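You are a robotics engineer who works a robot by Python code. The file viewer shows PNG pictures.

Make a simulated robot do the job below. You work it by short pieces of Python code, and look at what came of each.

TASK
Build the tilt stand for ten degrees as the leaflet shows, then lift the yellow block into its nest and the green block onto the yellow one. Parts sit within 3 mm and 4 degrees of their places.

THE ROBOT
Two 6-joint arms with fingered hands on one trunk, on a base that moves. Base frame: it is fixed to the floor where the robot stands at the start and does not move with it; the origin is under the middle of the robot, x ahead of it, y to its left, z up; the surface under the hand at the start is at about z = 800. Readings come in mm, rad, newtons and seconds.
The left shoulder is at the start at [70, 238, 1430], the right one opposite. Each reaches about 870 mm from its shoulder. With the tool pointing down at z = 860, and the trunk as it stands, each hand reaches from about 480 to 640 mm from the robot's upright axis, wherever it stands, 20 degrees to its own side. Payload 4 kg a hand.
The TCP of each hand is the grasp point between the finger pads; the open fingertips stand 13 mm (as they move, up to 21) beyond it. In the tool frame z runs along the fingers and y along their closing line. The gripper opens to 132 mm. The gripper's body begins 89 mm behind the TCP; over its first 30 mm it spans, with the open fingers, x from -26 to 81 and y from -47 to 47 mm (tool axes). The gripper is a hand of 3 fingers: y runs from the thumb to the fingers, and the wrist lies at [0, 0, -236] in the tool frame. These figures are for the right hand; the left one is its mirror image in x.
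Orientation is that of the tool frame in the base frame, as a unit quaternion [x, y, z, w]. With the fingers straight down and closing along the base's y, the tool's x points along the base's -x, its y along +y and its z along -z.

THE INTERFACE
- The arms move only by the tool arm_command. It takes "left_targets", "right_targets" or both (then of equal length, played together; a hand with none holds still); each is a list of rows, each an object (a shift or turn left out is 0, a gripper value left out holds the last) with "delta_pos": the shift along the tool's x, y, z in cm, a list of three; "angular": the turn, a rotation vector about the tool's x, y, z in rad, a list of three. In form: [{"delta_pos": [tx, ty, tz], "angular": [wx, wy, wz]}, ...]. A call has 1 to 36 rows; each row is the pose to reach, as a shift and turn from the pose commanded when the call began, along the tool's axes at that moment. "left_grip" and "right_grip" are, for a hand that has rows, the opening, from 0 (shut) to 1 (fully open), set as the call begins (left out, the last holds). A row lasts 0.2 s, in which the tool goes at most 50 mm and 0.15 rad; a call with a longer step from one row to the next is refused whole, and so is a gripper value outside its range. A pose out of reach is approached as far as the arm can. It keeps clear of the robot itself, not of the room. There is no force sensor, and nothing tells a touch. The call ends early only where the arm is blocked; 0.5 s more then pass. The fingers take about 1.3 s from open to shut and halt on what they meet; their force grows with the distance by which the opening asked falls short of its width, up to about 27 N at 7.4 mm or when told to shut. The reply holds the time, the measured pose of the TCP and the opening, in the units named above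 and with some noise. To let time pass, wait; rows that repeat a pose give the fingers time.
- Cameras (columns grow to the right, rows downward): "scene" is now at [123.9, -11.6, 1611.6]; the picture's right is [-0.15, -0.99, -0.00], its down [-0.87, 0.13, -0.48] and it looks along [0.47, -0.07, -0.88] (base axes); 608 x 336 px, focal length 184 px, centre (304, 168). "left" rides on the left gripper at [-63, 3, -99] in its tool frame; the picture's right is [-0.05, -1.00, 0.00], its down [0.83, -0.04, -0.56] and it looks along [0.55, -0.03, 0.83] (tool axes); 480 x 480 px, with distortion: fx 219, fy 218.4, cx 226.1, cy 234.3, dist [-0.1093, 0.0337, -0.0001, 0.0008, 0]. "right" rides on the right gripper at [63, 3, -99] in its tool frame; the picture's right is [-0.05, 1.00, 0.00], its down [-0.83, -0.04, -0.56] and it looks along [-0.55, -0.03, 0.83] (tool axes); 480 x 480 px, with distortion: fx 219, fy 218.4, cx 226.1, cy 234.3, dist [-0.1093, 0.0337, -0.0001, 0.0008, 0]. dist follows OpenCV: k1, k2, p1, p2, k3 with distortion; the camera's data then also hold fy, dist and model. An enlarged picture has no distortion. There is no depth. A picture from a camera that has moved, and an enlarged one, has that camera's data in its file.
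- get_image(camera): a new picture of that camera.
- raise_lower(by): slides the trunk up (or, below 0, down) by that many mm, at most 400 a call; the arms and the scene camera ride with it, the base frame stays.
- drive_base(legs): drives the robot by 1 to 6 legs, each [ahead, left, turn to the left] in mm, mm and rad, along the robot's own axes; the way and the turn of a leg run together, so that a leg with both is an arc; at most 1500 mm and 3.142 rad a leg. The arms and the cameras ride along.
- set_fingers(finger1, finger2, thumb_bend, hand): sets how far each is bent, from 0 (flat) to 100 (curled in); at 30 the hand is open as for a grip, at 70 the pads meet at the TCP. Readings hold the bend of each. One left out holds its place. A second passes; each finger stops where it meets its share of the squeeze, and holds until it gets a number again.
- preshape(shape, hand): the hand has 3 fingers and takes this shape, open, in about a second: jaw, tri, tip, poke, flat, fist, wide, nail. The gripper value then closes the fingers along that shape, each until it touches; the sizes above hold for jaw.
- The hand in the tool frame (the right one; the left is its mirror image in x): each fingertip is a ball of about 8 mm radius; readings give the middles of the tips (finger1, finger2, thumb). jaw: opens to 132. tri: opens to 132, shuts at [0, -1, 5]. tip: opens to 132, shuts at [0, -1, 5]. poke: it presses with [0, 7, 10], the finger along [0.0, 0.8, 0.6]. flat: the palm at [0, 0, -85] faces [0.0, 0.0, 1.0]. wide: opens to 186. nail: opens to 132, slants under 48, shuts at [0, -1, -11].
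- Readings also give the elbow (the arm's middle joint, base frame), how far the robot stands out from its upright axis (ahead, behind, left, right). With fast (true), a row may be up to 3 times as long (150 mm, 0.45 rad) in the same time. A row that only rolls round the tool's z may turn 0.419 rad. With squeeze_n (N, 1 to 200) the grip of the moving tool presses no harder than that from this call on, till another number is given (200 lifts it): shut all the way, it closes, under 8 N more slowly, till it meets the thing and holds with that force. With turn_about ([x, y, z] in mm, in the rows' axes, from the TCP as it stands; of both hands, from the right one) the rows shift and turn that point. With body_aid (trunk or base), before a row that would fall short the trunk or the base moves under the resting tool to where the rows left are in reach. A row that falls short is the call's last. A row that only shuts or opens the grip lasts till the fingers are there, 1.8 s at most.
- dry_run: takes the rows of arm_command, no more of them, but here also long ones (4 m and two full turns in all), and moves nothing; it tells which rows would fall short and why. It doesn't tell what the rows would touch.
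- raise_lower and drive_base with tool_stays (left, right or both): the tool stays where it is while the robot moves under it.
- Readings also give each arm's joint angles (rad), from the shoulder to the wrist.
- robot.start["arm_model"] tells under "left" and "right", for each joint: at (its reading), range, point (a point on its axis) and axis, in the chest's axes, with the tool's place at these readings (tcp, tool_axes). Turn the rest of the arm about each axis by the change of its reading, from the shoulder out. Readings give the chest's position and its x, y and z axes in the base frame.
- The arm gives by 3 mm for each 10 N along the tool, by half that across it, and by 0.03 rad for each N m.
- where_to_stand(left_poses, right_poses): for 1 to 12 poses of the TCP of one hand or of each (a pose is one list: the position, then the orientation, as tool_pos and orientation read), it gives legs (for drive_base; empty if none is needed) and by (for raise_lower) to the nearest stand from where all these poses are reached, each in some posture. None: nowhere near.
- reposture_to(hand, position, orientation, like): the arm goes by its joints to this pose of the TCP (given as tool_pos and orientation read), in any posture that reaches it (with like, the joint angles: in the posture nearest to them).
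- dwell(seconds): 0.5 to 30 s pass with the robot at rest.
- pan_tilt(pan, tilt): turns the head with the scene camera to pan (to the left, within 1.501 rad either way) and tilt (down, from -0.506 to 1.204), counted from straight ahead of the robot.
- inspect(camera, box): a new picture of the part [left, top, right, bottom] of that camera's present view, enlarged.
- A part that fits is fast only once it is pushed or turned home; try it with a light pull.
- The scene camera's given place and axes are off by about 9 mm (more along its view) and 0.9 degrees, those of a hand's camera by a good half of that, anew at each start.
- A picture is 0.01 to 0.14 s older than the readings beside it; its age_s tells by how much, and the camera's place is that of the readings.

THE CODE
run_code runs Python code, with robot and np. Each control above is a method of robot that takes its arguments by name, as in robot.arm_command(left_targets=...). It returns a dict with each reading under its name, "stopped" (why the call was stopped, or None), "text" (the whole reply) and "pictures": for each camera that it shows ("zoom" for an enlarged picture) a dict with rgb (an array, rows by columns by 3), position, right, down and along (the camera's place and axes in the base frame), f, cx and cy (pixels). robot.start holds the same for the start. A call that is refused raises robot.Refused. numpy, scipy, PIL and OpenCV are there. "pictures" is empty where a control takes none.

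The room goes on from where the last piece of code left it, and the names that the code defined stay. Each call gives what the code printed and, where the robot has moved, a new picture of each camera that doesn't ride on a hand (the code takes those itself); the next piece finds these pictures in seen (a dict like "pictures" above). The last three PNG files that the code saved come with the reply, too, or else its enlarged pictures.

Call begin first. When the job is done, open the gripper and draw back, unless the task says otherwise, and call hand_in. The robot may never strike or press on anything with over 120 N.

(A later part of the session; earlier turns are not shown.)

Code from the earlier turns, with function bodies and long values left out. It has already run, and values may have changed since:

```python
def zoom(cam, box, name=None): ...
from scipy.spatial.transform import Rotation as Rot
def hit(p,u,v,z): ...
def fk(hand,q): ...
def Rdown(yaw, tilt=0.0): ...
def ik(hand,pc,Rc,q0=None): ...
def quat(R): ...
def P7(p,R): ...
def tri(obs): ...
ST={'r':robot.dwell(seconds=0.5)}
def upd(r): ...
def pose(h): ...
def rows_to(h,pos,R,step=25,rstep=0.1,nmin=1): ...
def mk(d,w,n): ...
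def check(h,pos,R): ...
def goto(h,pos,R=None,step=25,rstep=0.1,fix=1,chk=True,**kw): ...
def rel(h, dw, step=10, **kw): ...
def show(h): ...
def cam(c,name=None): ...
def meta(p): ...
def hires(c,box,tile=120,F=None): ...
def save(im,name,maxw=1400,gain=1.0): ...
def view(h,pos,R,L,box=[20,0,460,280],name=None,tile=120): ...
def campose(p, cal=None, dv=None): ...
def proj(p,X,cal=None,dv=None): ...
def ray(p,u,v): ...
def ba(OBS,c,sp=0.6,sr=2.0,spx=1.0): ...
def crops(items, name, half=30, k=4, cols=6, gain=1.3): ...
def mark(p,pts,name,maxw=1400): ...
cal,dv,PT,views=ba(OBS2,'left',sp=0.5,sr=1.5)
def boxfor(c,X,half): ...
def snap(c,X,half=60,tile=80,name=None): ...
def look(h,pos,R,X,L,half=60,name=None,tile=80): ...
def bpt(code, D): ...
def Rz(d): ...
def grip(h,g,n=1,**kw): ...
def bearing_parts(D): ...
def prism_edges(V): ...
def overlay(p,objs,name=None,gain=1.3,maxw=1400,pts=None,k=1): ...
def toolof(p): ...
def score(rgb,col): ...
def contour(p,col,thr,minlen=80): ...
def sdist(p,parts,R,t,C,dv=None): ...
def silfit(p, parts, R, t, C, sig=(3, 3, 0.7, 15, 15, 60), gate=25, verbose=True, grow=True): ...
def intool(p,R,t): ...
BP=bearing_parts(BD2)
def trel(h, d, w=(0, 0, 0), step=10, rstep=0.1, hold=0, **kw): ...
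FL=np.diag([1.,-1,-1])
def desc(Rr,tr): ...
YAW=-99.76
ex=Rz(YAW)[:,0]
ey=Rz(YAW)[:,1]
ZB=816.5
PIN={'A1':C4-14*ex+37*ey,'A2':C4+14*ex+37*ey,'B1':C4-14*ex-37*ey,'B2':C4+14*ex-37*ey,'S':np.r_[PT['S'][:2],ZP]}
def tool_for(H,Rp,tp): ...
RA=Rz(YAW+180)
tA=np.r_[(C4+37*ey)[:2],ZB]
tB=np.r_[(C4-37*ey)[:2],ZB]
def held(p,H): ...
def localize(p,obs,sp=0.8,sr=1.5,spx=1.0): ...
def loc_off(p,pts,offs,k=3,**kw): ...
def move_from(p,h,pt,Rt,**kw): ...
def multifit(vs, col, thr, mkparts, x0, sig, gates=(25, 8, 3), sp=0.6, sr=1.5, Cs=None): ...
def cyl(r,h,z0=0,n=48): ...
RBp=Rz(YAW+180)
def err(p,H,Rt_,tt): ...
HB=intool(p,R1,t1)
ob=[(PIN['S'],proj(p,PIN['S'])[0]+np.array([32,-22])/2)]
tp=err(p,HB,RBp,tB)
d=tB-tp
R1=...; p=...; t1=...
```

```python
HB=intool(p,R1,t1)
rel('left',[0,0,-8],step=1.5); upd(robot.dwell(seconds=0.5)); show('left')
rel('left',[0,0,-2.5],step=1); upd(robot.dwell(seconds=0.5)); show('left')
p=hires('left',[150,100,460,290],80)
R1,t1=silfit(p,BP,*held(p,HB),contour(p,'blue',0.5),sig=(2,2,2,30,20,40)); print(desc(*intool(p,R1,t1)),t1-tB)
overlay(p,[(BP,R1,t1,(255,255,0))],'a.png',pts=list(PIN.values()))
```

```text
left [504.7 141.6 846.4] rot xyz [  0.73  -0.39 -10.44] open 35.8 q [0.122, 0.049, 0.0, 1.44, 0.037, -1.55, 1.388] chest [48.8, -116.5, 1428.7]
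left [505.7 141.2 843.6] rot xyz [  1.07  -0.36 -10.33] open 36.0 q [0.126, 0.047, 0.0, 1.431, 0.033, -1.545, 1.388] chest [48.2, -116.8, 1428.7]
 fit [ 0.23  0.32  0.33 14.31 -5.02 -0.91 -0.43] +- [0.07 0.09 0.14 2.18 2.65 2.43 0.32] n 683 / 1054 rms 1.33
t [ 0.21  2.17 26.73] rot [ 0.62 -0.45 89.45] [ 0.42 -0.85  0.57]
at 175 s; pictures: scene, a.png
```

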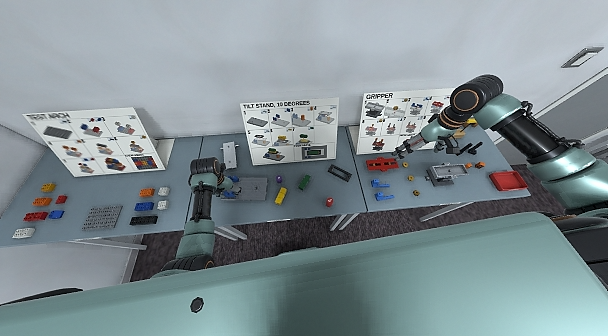

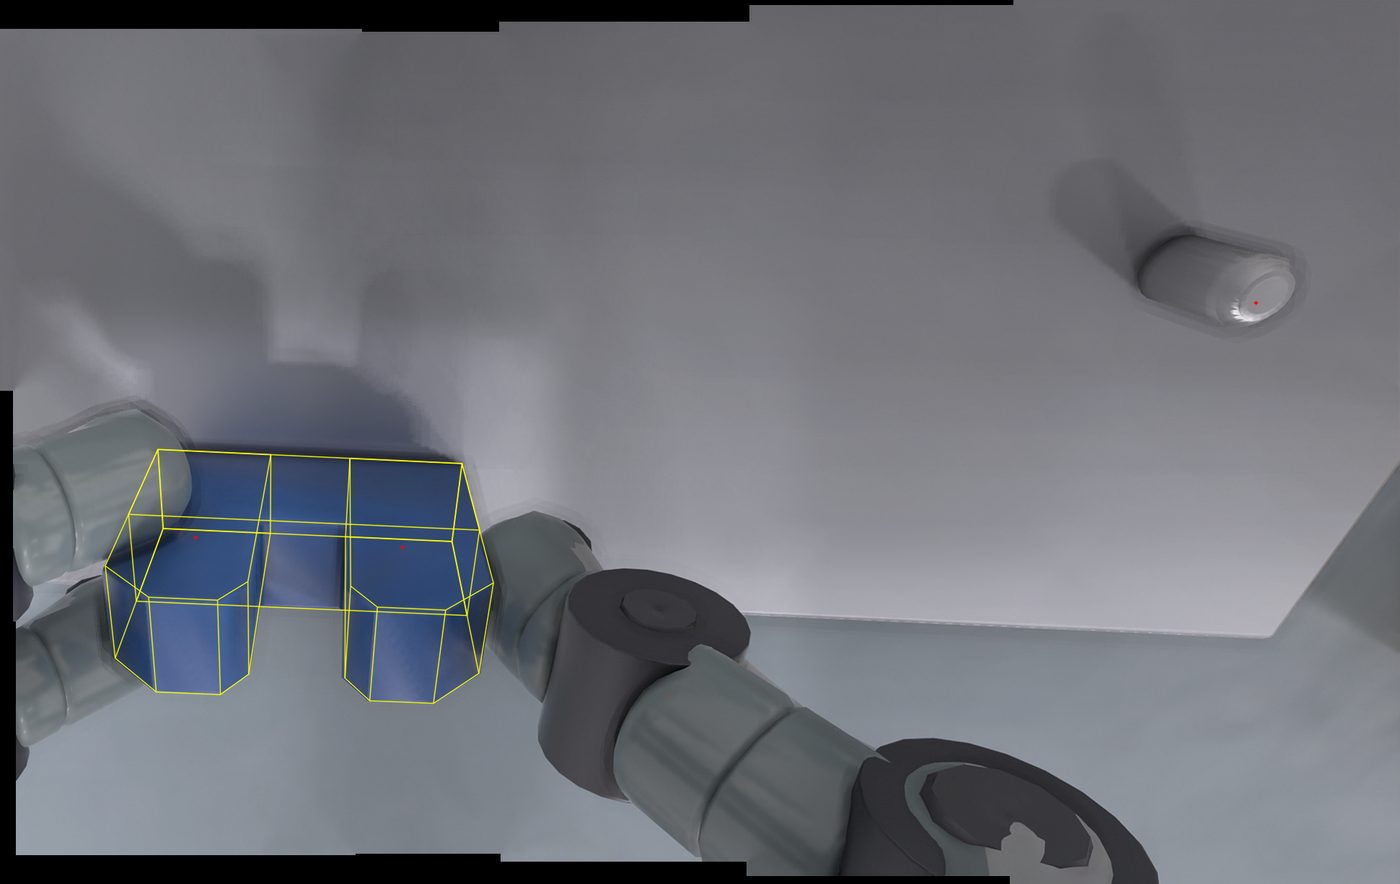

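```python
rel('left',[0,0,-1.5],step=1); upd(robot.dwell(seconds=0.5)); show('left')
rel('left',[0,0,2.0],step=1)
r=grip('left',0.5,n=4); print(r['left_opening'])
rel('left',[0,0,60],step=10); show('left')
grip('left',1.0)
goto('left',[535,125,925],Rdown(-100),fix=0); upd(robot.dwell(seconds=0.5))
p=hires('left',[100,20,380,300],100)
C=contour(p,'blue',0.5)
for tt in (tA,tB):
    R1,t1=silfit(p,BP,RA,tt,C,sig=(1.5,1.5,1,10,10,20)); print(t1-tt)
overlay(p,[(BP,RA,tA,(255,255,0)),(BP,RA,tB,(255,255,0))],'a.png',pts=[PIN['S'],PT['c4'],PT['c1']])
```

```text
left [505.6 141.  843.3] rot xyz [  1.07  -0.36 -10.44] open 36.5 q [0.124, 0.047, 0.0, 1.431, 0.031, -1.543, 1.388] chest [48.1, -116.8, 1428.7]
65.9
left [505.5 140.9 903.4] rot xyz [  0.73  -0.39 -10.44] open 65.9 q [0.12, 0.056, 0.0, 1.62, 0.044, -1.73, 1.395] chest [48.7, -116.7, 1428.7]
 fit [ 0.54 -0.82  0.85  5.49 -0.47 -1.43 -0.4 ] +- [0.23 0.16 0.56 3.01 4.16 2.25 0.34] n 356 / 799 rms 0.48
[0.9  0.4  0.85]
 fit [-0.74  0.3   1.56  8.42 18.16 24.43 -2.89] +- [0.24 0.15 0.6  3.4  5.12 2.47 0.37] n 336 / 799 rms 1.34
[-0.42 -0.68  1.56]
at 186 s; pictures: scene, a.png
```

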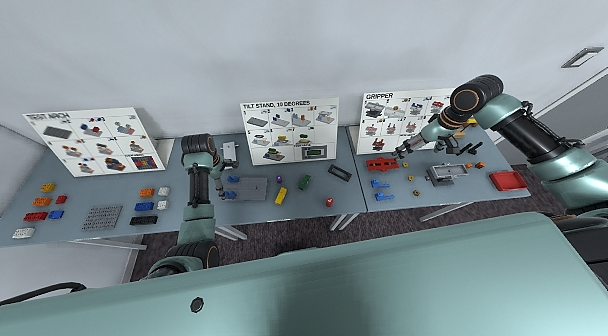

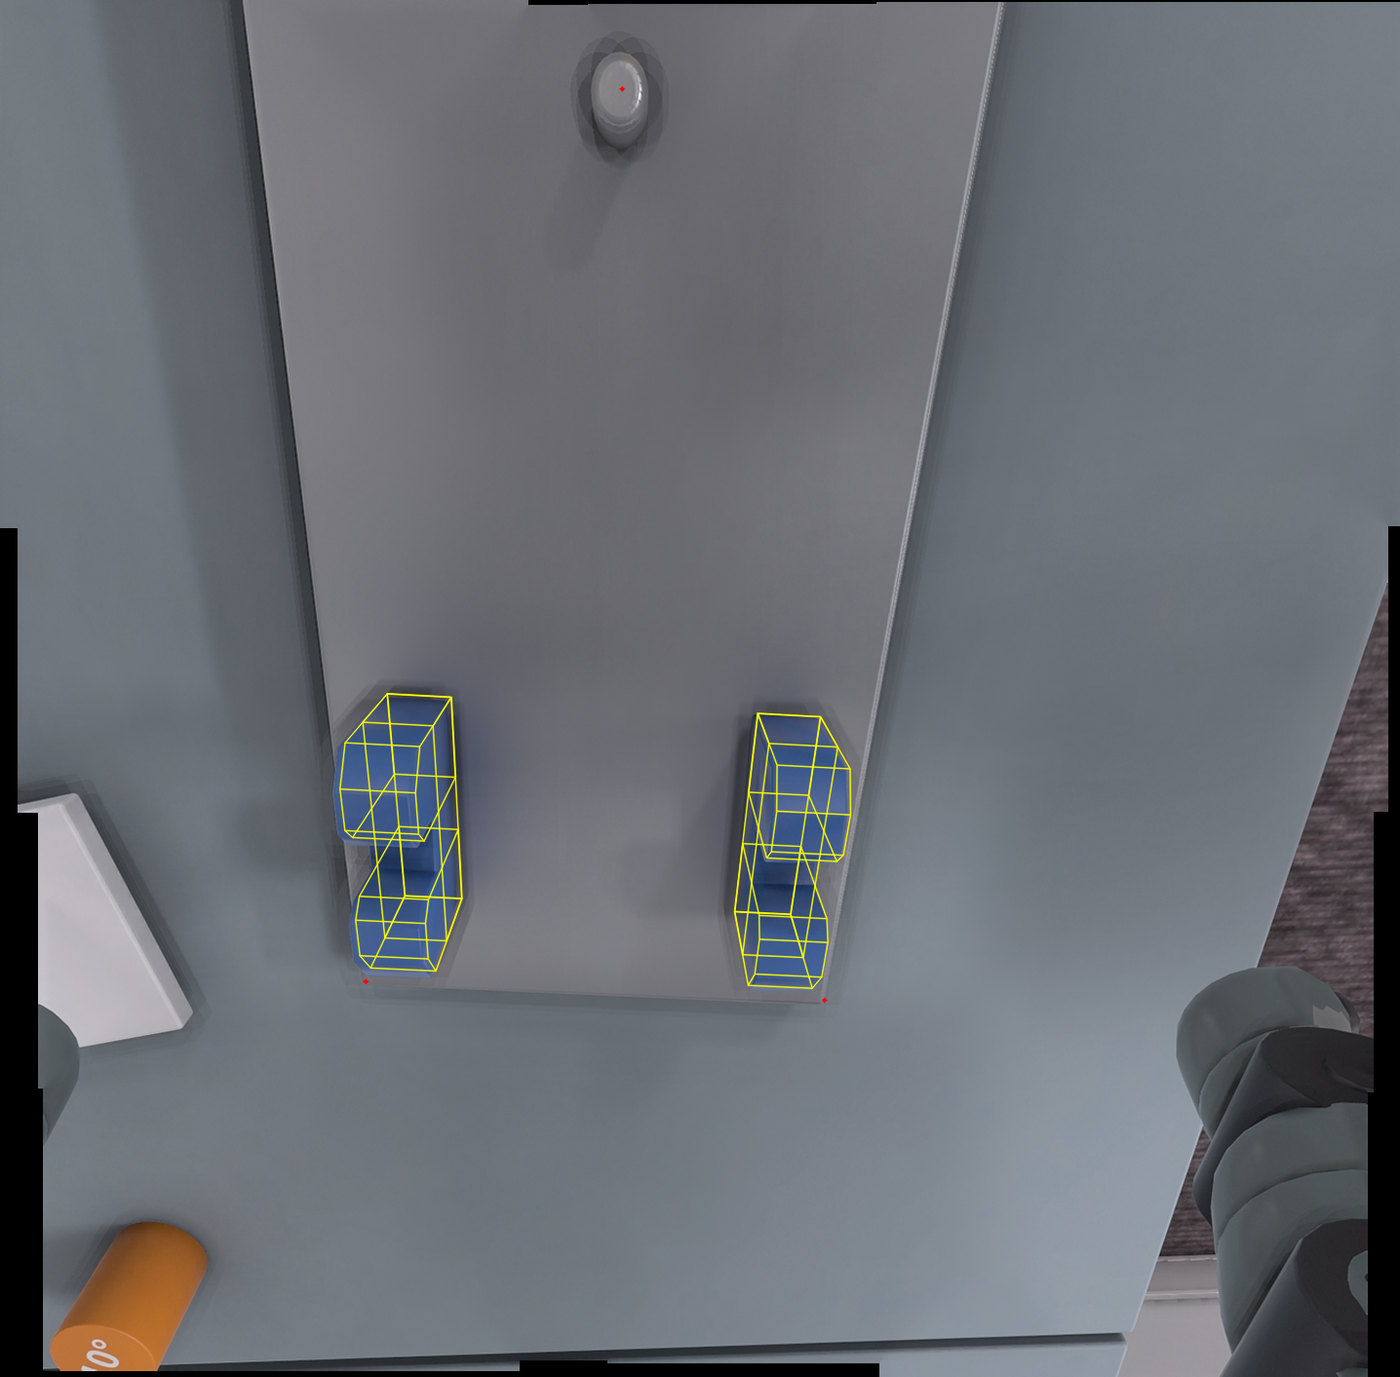

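```python
def q_for(pos,R,base,dz,h='left'):
    q,e,el=ik(h,np.array(pos,float)-[base[0]+3,base[1],1429+dz],R,ST['r'][h+'_joint angles']); return q,round(e,1)
for dz in (0,-60,-100,-140):
    print(dz,[q_for(P_,Rdown(-90),(100,-90),dz) for P_ in ([683,262,915],[683,262,830],[725,155,910],[725,155,820])])
upd(robot.drive_base(legs=[[54,25,0]])); print(ST['r']['robot x, y, heading']); show('left')
goto('left',[675,215,925],Rdown(-90),fix=0); show('left')
```

```text
0 [(array([ 0.6 ,  0.21,  0.  ,  0.94,  0.18, -1.55, -0.13]), np.float64(0.0)), (array([ 0.84,  0.18,  0.  ,  0.23,  0.13, -1.08, -0.2 ]), np.float64(0.0)), (array([ 0.78,  0.01,  0.  ,  0.63,  0.01, -1.42, -0.01]), np.float64(0.0)), (array([ 0.87,  0.01,  0.  ,  0.19,  0.01, -0.98, -0.01]), np.float64(21.8))]
-60 [(array([ 0.59,  0.24,  0.  ,  1.13,  0.2 , -1.74, -0.1 ]), np.float64(0.0)), (array([ 0.62,  0.21,  0.  ,  0.83,  0.17, -1.46, -0.14]), np.float64(0.0)), (array([ 0.74,  0.01,  0.  ,  0.9 ,  0.01, -1.64, -0.01]), np.float64(0.0)), (array([ 0.89,  0.01,  0.  ,  0.32,  0.01, -1.22, -0.01]), np.float64(0.0))]
-100 [(array([ 0.61,  0.25,  0.  ,  1.22,  0.21, -1.85, -0.09]), np.float64(0.0)), (array([ 0.59,  0.22,  0.  ,  0.99,  0.18, -1.6 , -0.12]), np.float64(0.0)), (array([ 0.75,  0.01,  0.  ,  1.02,  0.01, -1.77, -0.01]), np.float64(0.0)), (array([ 0.77,  0.01,  0.  ,  0.69,  0.01, -1.46, -0.01]), np.float64(0.0))]
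-140 [(array([ 0.65,  0.26,  0.  ,  1.3 ,  0.22, -1.95, -0.08]), np.float64(0.0)), (array([ 0.59,  0.24,  0.  ,  1.12,  0.2 , -1.72, -0.1 ]), np.float64(0.0)), (array([ 0.77,  0.01,  0.  ,  1.1 ,  0.01, -1.87, -0.01]), np.float64(0.0)), (array([ 0.74,  0.01,  0.  ,  0.87,  0.01, -1.61, -0.01]), np.float64(0.0))]
[102.9, -91.2, -0.005]
left [592.2 152.4 922.6] rot xyz [ -0.01   0.16 -99.98] open 132.0 q [0.223, 0.017, 0.0, 1.564, 0.012, -1.782, -0.171] chest [107.1, -90.8, 1428.8]
left [671.  213.8 928.4] rot xyz [  0.16   0.16 -90.16] open 132.0 q [0.513, 0.147, 0.0, 1.145, 0.127, -1.658, -0.059] chest [105.1, -90.9, 1428.7]
at 189 s; pictures: scene
```

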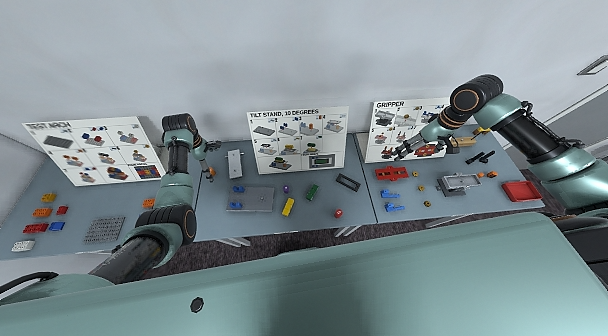

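```python
upd(robot.raise_lower(by=-100,tool_stays='left')); show('left'); show('right')
V3=[]; X3=[690,215,820]
goto('left',[690,235,925],Rdown(-90),fix=0); upd(robot.dwell(seconds=0.5)); V3.append(hires('left',[20,0,460,280])); save(V3[-1],'a.png',gain=1.2)
goto('left',[690,200,925],Rdown(-175),fix=0); upd(robot.dwell(seconds=0.5)); V3.append(hires('left',[20,0,460,280])); save(V3[-1],'b.png',gain=1.2)
goto('left',[715,200,925],Rdown(-250),fix=0); upd(robot.dwell(seconds=0.5)); V3.append(hires('left',[20,0,460,280])); save(V3[-1],'c.png',gain=1.2); show('left')
```

```text
left [674.3 214.4 930.2] rot xyz [  0.41   0.08 -90.16] open 132.0 q [0.56, 0.169, 0.0, 1.381, 0.154, -1.936, -0.033] chest [103.9, -90.9, 1331.9]
right [ 496.8 -537.9  996.8] rot xyz [ 0.11  0.11 -0.23] open 131.8 q [-0.054, 1.201, 0.0, 1.979, 1.21, -1.663, -1.19] chest [103.9, -90.9, 1331.9]
left [714.6 199.8 925.9] rot xyz [  0.19   0.13 109.95] open 132.0 q [0.705, 0.117, 0.0, 1.133, 0.096, -1.84, -2.843] chest [104.2, -91.1, 1331.9]
at 200 s; pictures: scene, a.png, b.png, c.png
```

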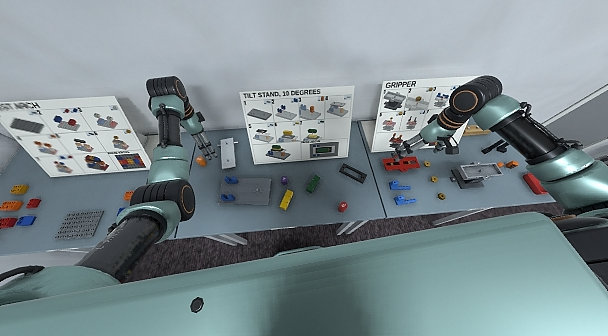

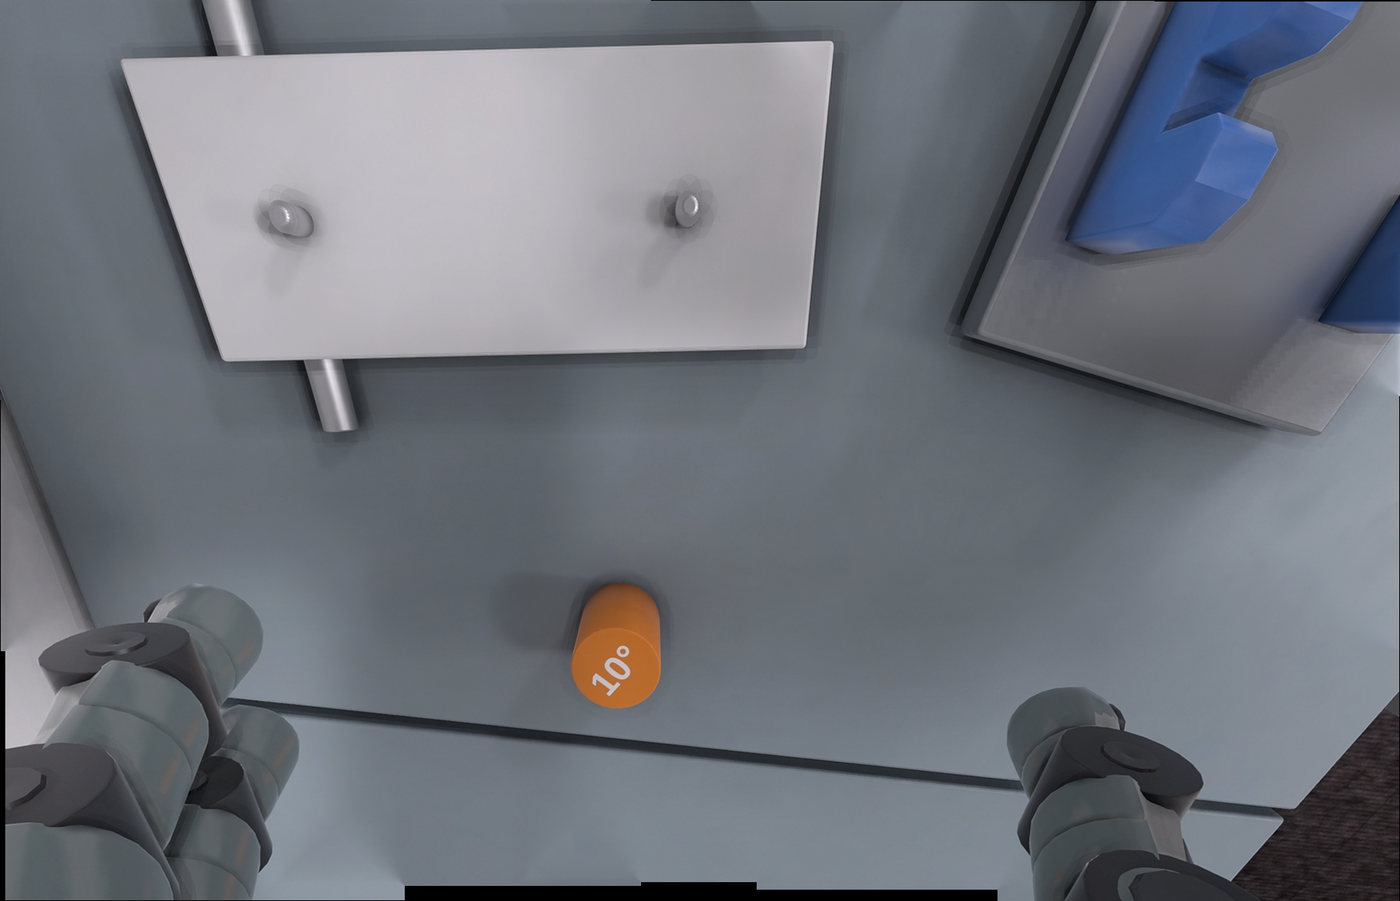

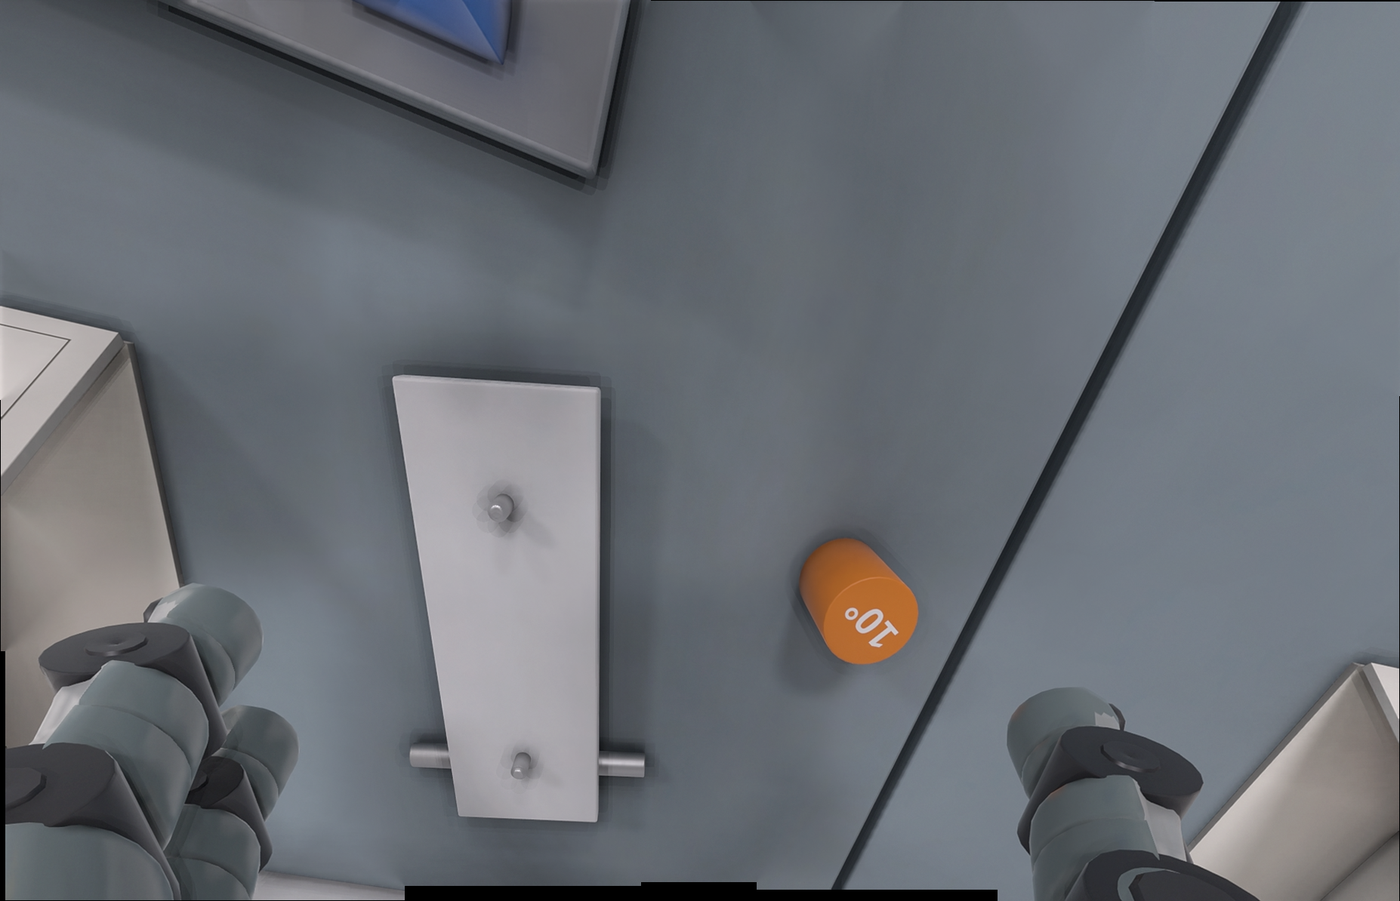

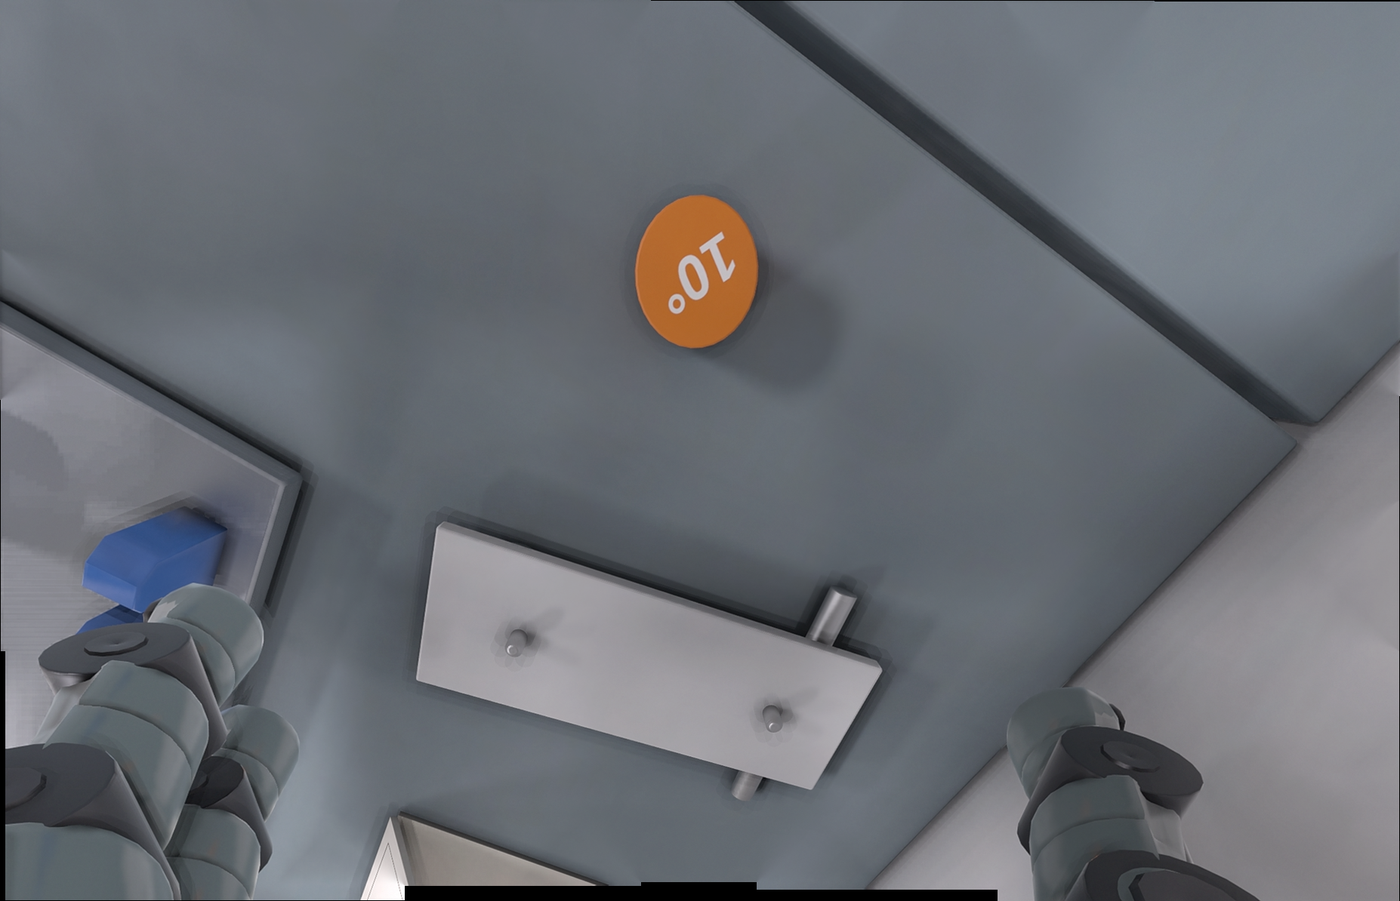

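```python
s=1854/1400
def S_(u,v): return ((u+.5)*s-.5,(v+.5)*s-.5)
Xo=tri([(V3[0],*S_(616,668)),(V3[1],*S_(871,620)),(V3[2],*S_(697,271))]); print(Xo)
PO=multifit(V3,'orange',0.3,lambda d:[cyl(*d)],[Xo[0][0],Xo[0][1],800.7,0,14,Xo[0][2]-800.7],[5,5,0.7,0.1,3,5])
pk=dict(fr=[(121,60),(459,816),(812,789)],nr=[(833,41),(393,378),(417,679)],nl=[(806,348),(599,390),(437,527)],fl=[(224,361),(597,822),(882,670)],pf=[(282,214),(519,772),(774,726)],pn=[(691,204),(496,513),(513,651)])
TP={}
for n,l in pk.items():
    X,e=tri([(v,*S_(*q)) for v,q in zip(V3,l)]); TP[n]=X; print(n,X,e)
for a,b in [('fr','nr'),('fl','nl'),('pf','pn'),('fl','fr'),('nl','nr')]:
    d=TP[b]-TP[a]; print(a,b,np.linalg.norm(d).round(1),np.degrees(np.arctan2(d[1],d[0])).round(2))
print('axle l',tri([(V3[0],*S_(341,428)),(V3[1],*S_(643,766)),(V3[2],*S_(842,592))]))
print('axle r',tri([(V3[1],*S_(412,756)),(V3[2],*S_(742,794))]))
crops([(v,f'{i}{n}',*proj(v,TP[n])[0]) for n in TP for i,v in enumerate(V3)],'a.png',half=25,k=4,cols=6)
```

```text
(array([696.67, 268.14, 836.76]), [0.79, 0.82, 0.62])
[696.67 267.06 800.66   0.    14.09  39.2 ] +- [0.4  0.44 0.66 0.1  0.07 0.38] 
 [[ 0.54  0.21 -0.14  0.2  -0.73 -0.3 ]
 [-0.47  0.31  0.6   0.38  0.39  0.33]
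 [-0.07 -0.5  -0.43 -0.6   0.1  -0.  ]] [(214, 306), (217, 315), (262, 465)] 15.7
fr [811.63 134.9  815.29] [0.39, 0.41, 0.52]
nr [653.79 121.92 815.25] [0.61, 0.47, 0.33]
nl [648.92 179.14 816.45] [0.5, 0.31, 0.23]
fl [806.11 192.02 816.6 ] [0.34, 0.29, 0.28]
pf [778.26 160.52 825.27] [0.52, 0.56, 0.21]
pn [683.24 152.87 827.35] [0.69, 0.47, 0.28]
fr nr 158.4 -175.3
fl nl 157.7 -175.32
pf pn 95.3 -175.4
fl fr 57.4 -84.49
nl nr 57.4 -85.14
axle l (array([782.51, 208.4 , 805.63]), [0.45, 0.34, 0.73])
axle r (array([791.65, 114.12, 804.21]), [0.5, 0.5])
at 200 s; pictures: a.png
```

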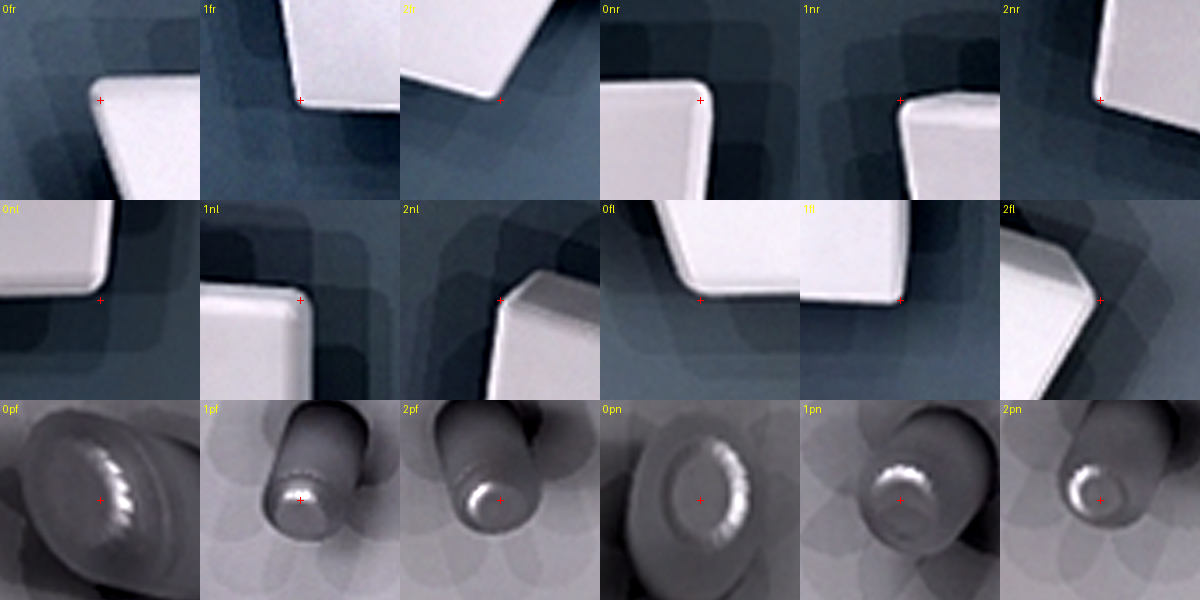

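```python
OP=[cyl(PO[4],PO[5])]
Rg=Rdown(-99.76)
goto('left',[PO[0],PO[1],915],Rg,fix=0,rstep=0.14); grip('left',0.42)
goto('left',[PO[0],PO[1],875],Rg,fix=0,step=15); upd(robot.dwell(seconds=0.5)); show('left')
p=snap('left',PO[:3]+[0,0,20],70)
R1,t1=silfit(p,OP,np.eye(3),PO[:3],contour(p,'orange',0.3),sig=(3,3,0.5,2,2,0.1),gate=40); print(intool(p,R1,t1)[1])
move_from(p,'left',t1+[0,0,31]-0.9*ey,Rg,step=8,hold=1); upd(robot.dwell(seconds=0.5)); show('left')
p=snap('left',PO[:3]+[0,0,20],100)
R1,t1=silfit(p,OP,np.eye(3),PO[:3],contour(p,'orange',0.3),sig=(3,3,0.5,2,2,0.1),gate=40); print(intool(p,R1,t1)[1])
overlay(p,[(OP,R1,t1,(255,255,0))],'a.png')
```

```text
left [695.4 265.1 875.2] rot xyz [  0.01  -0.16 -99.82] open 54.7 q [0.628, 0.246, 0.0, 1.072, 0.204, -1.709, -0.284] chest [104.0, -90.8, 1331.9]
 fit [-1.41  0.17  0.41 -0.06 -0.14 -0.    0.6 ] +- [0.05 0.19 0.45 1.66 1.26 0.1  0.45] n 429 / 735 rms 0.61
[ 2.09  1.04 75.91]
 move [ 2.03  0.21 44.91] [0.13 0.11 0.09]
left [696.6 269.2 830.7] rot xyz [ -0.12   0.4  -99.82] open 54.7 q [0.641, 0.229, 0.0, 0.913, 0.176, -1.562, -0.305] chest [104.1, -90.8, 1331.9]
 fit [-0.63 -0.22  1.2  -1.45  3.18  0.   -3.1 ] +- [0.05 0.21 0.35 1.62 1.1  0.1  0.69] n 605 / 1013 rms 0.91
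[-2.43  0.12 28.86]
at 210 s; pictures: scene, a.png
```

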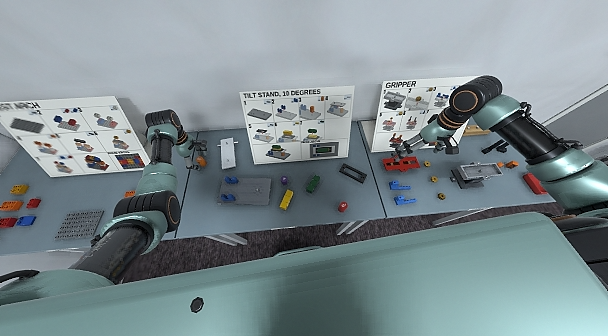

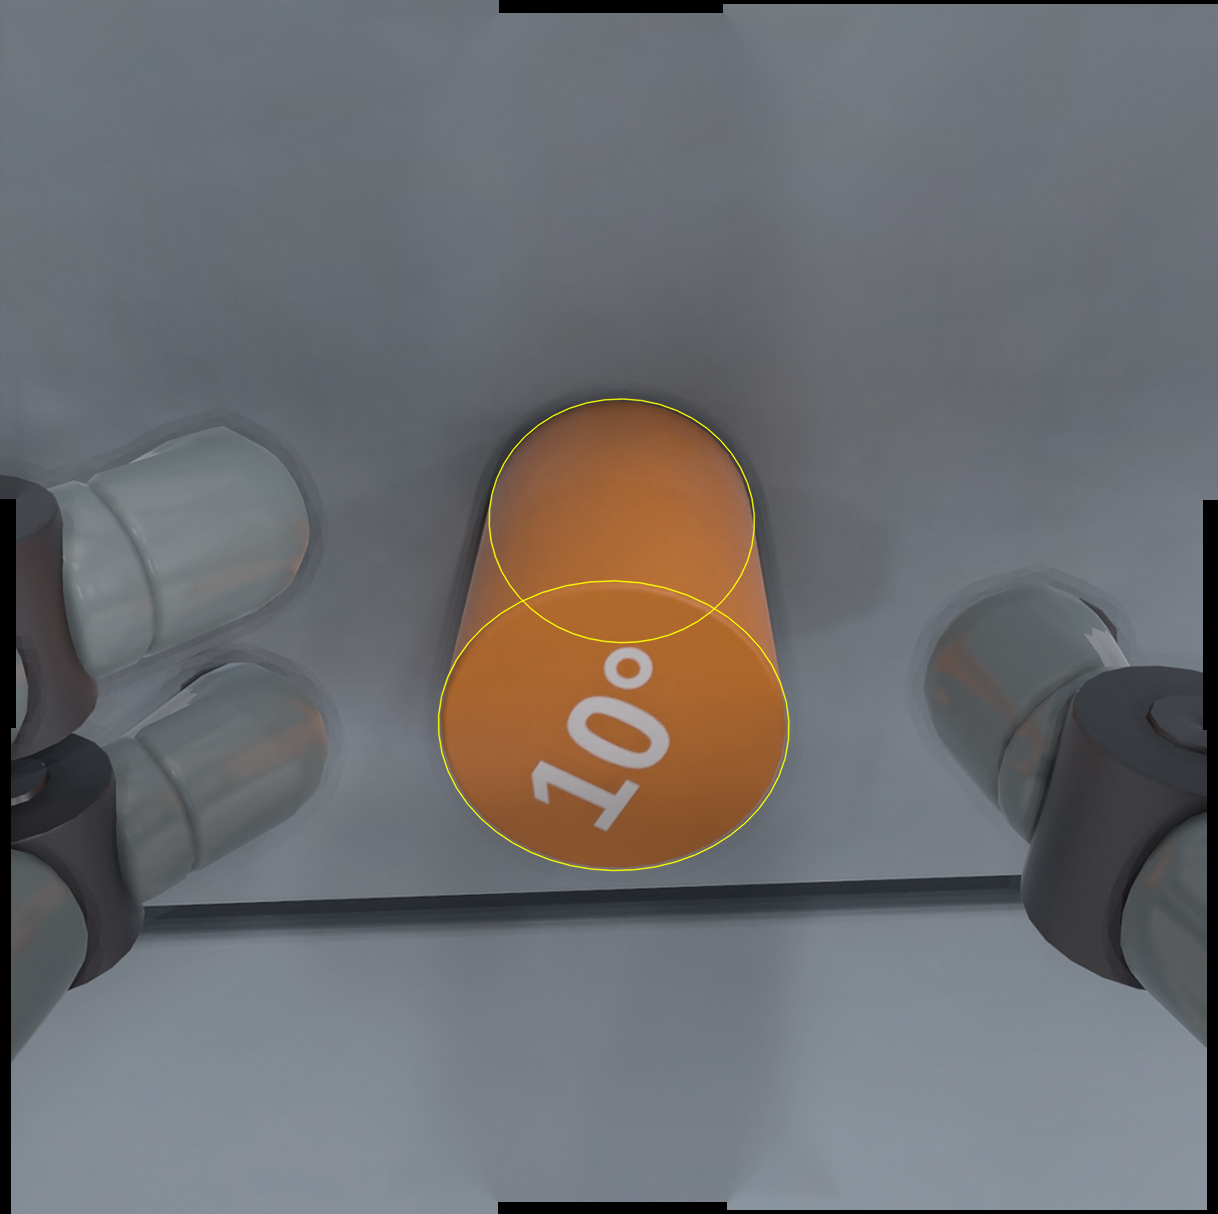

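```python
sc=score(p['rgb'],'orange'); print([round(float(sc[v,u]),2) for u,v in [(620,420),(500,520),(492,520),(480,520),(620,385),(620,880),(620,860),(770,660),(800,640)]])
R1,t1=silfit(p,OP,np.eye(3),PO[:3],contour(p,'orange',0.1),sig=(3,3,0.5,2,2,0.1),gate=40); print(intool(p,R1,t1)[1])
trel('left',[-1.5,-0.6,0],hold=1)
r=grip('left',0.0,squeeze_n=14); r=upd(robot.dwell(seconds=0.7)); print(r['left_opening'],r['left_fingertips']); show('left')
p=snap('left',PO[:3]+[0,0,20],80)
R1,t1=silfit(p,OP,np.eye(3),PO[:3],contour(p,'orange',0.1),sig=(3,3,0.5,20,5,0.1),gate=40); HO=intool(p,R1,t1); print(desc(*HO))
trel('left',[0,0,-15],step=5); r=upd(robot.dwell(seconds=0.7)); show('left')
p=snap('left',PO[:3]+[0,0,35],80)
R1,t1=silfit(p,OP,*held(p,HO),contour(p,'orange',0.1),sig=(1,1,0.5,20,20,0.1)); HO=intool(p,R1,t1); print(desc(*HO))
overlay(p,[(OP,R1,t1,(255,255,0))],'a.png')
```

```text
[0.7, 0.48, 0.36, 0.02, -0.06, -0.1, 0.81, 0.6, -0.09]
 fit [-0.39  0.4   0.07 -1.02  0.2  -0.    0.9 ] +- [0.04 0.2  0.34 1.59 1.05 0.1  0.66] n 609 / 1114 rms 0.43
[-1.78  0.25 30.  ]
21.2 [[-11.3, 18.6, 4.6], [12.5, 18.7, 5.3], [0.3, -17.2, 4.8]]
left [695.8 266.2 831.4] rot xyz [ -0.12   0.4  -99.82] open 21.2 q [0.635, 0.227, 0.0, 0.923, 0.176, -1.566, -0.304] chest [104.1, -90.8, 1331.9]
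 fit [  1.68  -1.49   1.44  72.09 -16.19  -0.     4.45] +- [0.07 0.24 0.43 4.56 2.76 0.1  0.88] n 266 / 1509 rms 3.28
t [-0.36  2.56 27.02] rot [ 3.76  0.88 80.24]
left [696.1 267.  847.2] rot xyz [ -0.12   0.4  -99.82] open 21.2 q [0.632, 0.232, 0.0, 0.974, 0.182, -1.614, -0.298] chest [104.1, -90.8, 1331.9]
 fit [ -0.32  -0.89  -0.57 -64.97  40.8   -0.    -2.24] +- [0.06 0.18 0.38 3.31 1.87 0.1  0.72] n 431 / 1430 rms 0.96
t [-1.24  2.4  27.65] rot [ 0.03 -1.46 80.16]
at 214 s; pictures: scene, a.png
```

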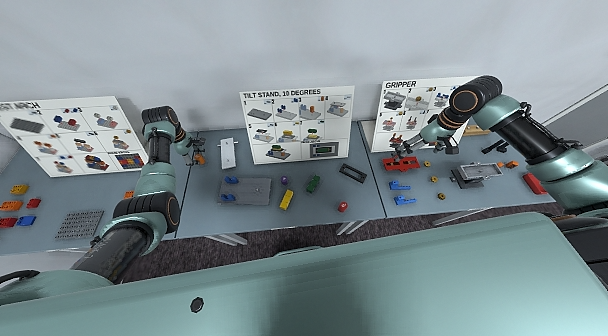

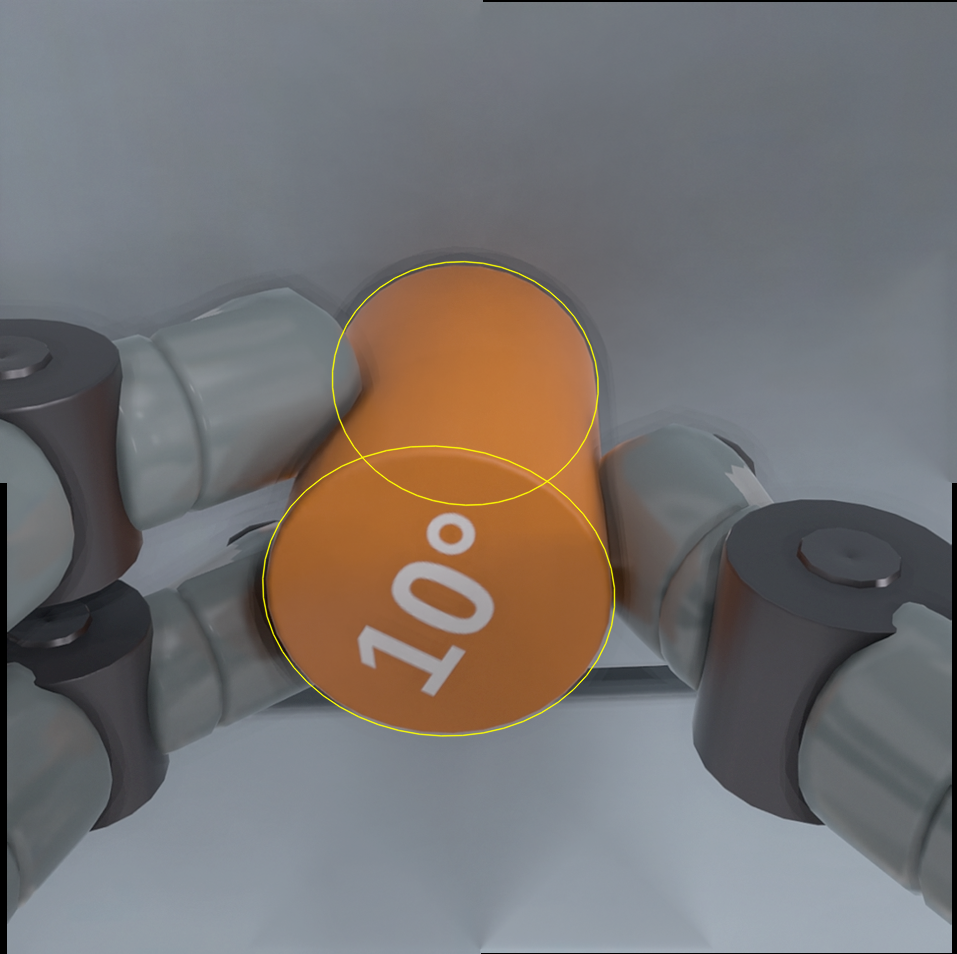

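```python
HO=(FL.copy(),np.array([0,2.4,29.6]))
R1,t1=silfit(p,OP,*held(p,HO),contour(p,'orange',0.1),sig=(1,1,0.4,30,30,0.1),grow=False); HO=intool(p,R1,t1); print(desc(*HO))
trel('left',[0,0,-70],step=15); show('left')
upd(robot.raise_lower(by=100,tool_stays='left')); show('left')
goto('left',[600,180,925],Rdown(YAW),fix=0,step=15); show('left')
upd(robot.drive_base(legs=[[-50,-120,0]])); print(ST['r']['robot x, y, heading']); show('left')
RS=Rz(YAW+180); tS=np.r_[PIN['S'][:2],ZB]
pt,Rt=tool_for(HO,RS,tS-24*ex+[0,0,14+12]); print(pt,Rot.from_matrix(Rt@Rdown(0).T).as_euler('xyz',degrees=True))
goto('left',[pt[0],pt[1],915],Rt,fix=0,step=15); goto('left',pt,Rt,fix=0,step=10); upd(robot.dwell(seconds=0.5)); show('left')
p=hires('left',[110,60,350,320],80)
R1,t1=silfit(p,OP,*held(p,HO),contour(p,'orange',0.1),sig=(1,1,0.4,30,30,0.1),grow=False); print(desc(*intool(p,R1,t1)))
overlay(p,[(OP,R1,t1,(255,255,0)),(BP,RA,tA,(0,255,0)),(BP,RA,tB,(0,255,0))],'a.png',pts=[PIN['S']])
crops([(p,n,*proj(p,PIN[n])[0]) for n in ['S']],'b.png',half=60,k=3,cols=1)
```

```text
fit [-0.53 -0.02  0.52 26.65 14.06  0.    0.  ] +- [0.05 0.03 0.12 1.38 3.3  0.1  0.01] n 437 / 1430 rms 0.65
t [-0.53  2.42 29.08] rot [ 1.53 -0.81 -0.01]
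left [694.8 266.7 915. ] rot xyz [ -0.12   0.4  -99.82] open 21.2 q [0.646, 0.257, 0.0, 1.169, 0.206, -1.822, -0.272] chest [104.0, -90.8, 1331.9]
left [696.4 265.4 914.3] rot xyz [ -0.12   0.4  -99.82] open 21.0 q [0.641, 0.222, 0.0, 0.881, 0.171, -1.531, -0.307] chest [104.8, -92.1, 1426.4]
left [600.  179.3 927. ] rot xyz [  0.07   0.09 -99.82] open 20.9 q [0.262, 0.098, 0.0, 1.524, 0.096, -1.784, -0.173] chest [103.0, -92.4, 1427.0]
[50.9, -208.7, -0.005]
left [549.9  60.2 927.1] rot xyz [  0.07   0.09 -99.82] open 20.9 q [0.262, 0.098, 0.0, 1.522, 0.096, -1.782, -0.173] chest [53.5, -213.2, 1426.3]
[524.83  55.55 871.51] [  1.53   0.81 -99.75]
left [525.1  54.5 870.9] rot xyz [  1.63   0.87 -99.8 ] open 20.9 q [0.148, 0.075, 0.0, 1.494, 0.065, -1.611, -0.175] chest [53.4, -211.9, 1425.9]
 fit [ -0.27  -0.02   0.06 -13.65   8.74   0.     0.  ] +- [0.05 0.03 0.13 1.39 3.53 0.1  0.01] n 442 / 1543 rms 0.76
t [-0.8   2.45 29.02] rot [ 0.75 -1.31 -0.02]
at 225 s; pictures: scene, a.png, b.png
```

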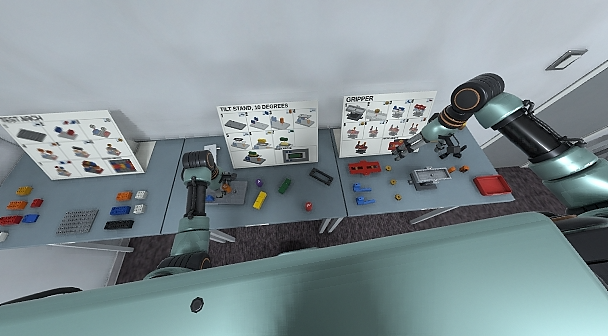

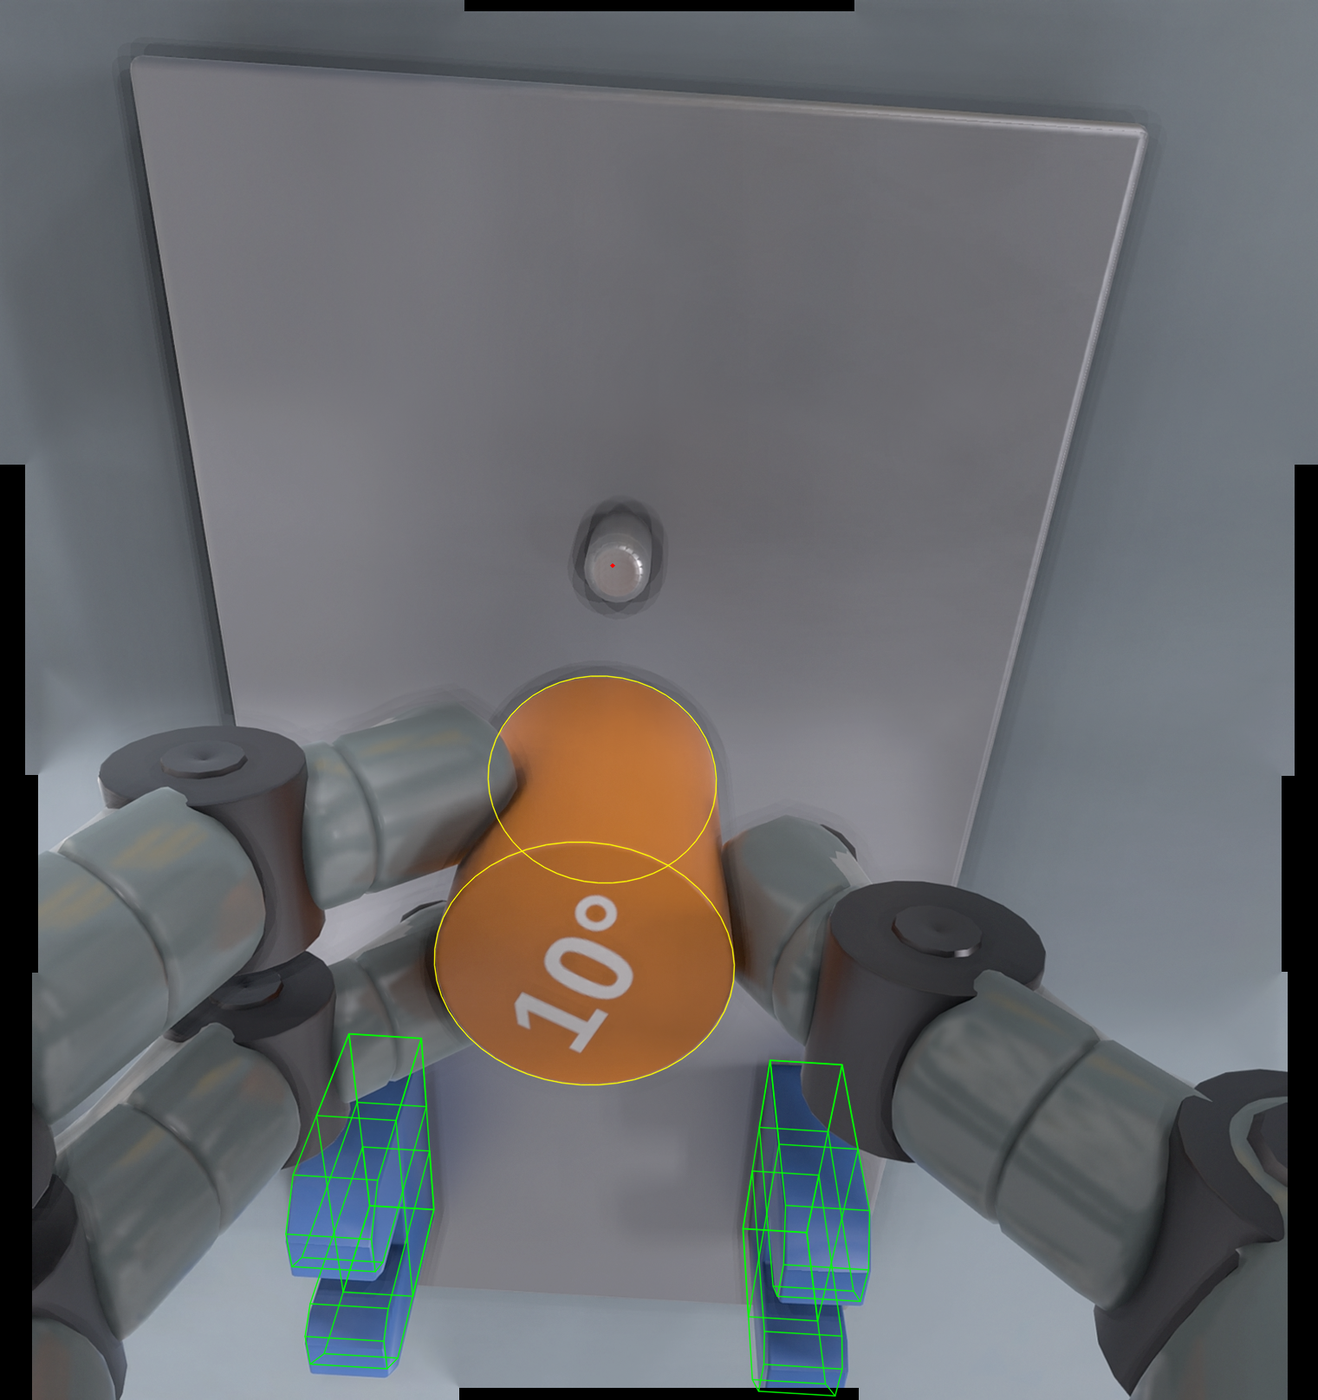

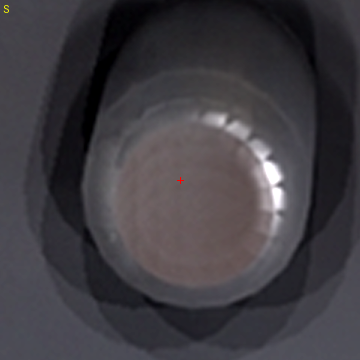

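```python
HO=intool(p,R1,t1)
HO=(Rot.from_euler('xyz',[0.8,-0.6,0],degrees=True).as_matrix()@FL,HO[1])
loc_off(p,PIN,dict(S=(11,25)))
err(p,HO,RS,tS)
move_from(p,'left',*tool_for(HO,RS,tS-17*ex+[0,0,13.7+3]),step=5,hold=1); upd(robot.dwell(seconds=0.5)); show('left')
p=hires('left',[110,60,350,320],80)
R1,t1=silfit(p,OP,*held(p,HO),contour(p,'orange',0.1),sig=(1,1,0.4,30,30,0.1),grow=False); print(desc(*intool(p,R1,t1)))
overlay(p,[(OP,R1,t1,(255,255,0)),(BP,RA,tA,(0,255,0)),(BP,RA,tB,(0,255,0))],'a.png',pts=[PIN['S'],PT['c2'],PT['c3']])
crops([(p,n,*proj(p,X)[0]) for n,X in dict(S=PIN['S'],c2=PT['c2'],c3=PT['c3']).items()],'b.png',half=60,k=3,cols=3)
```

```text
dv [ 0.27 -0.77 -0.18 -0.38 -0.12 -0.06] res [-0.06 -0.12]
 err ex,ey,z [-22.77   0.13  25.03] [-0.85 -0.22  0.03]
 move [-5.78  0.06  8.21] [ 0.85 -0.22  0.04]
left [523.4  48.7 862.6] rot xyz [  0.53   0.45 -99.81] open 20.9 q [0.164, 0.059, 0.0, 1.45, 0.054, -1.602, -0.176] chest [53.4, -211.9, 1425.9]
 fit [-0.01 -0.    0.04 -1.03 11.6   0.   -0.  ] +- [0.05 0.03 0.13 1.39 3.47 0.1  0.01] n 443 / 1686 rms 0.78
t [-0.81  2.45 28.98] rot [ 0.74 -1.26 -0.01]
at 227 s; pictures: scene, a.png, b.png
```

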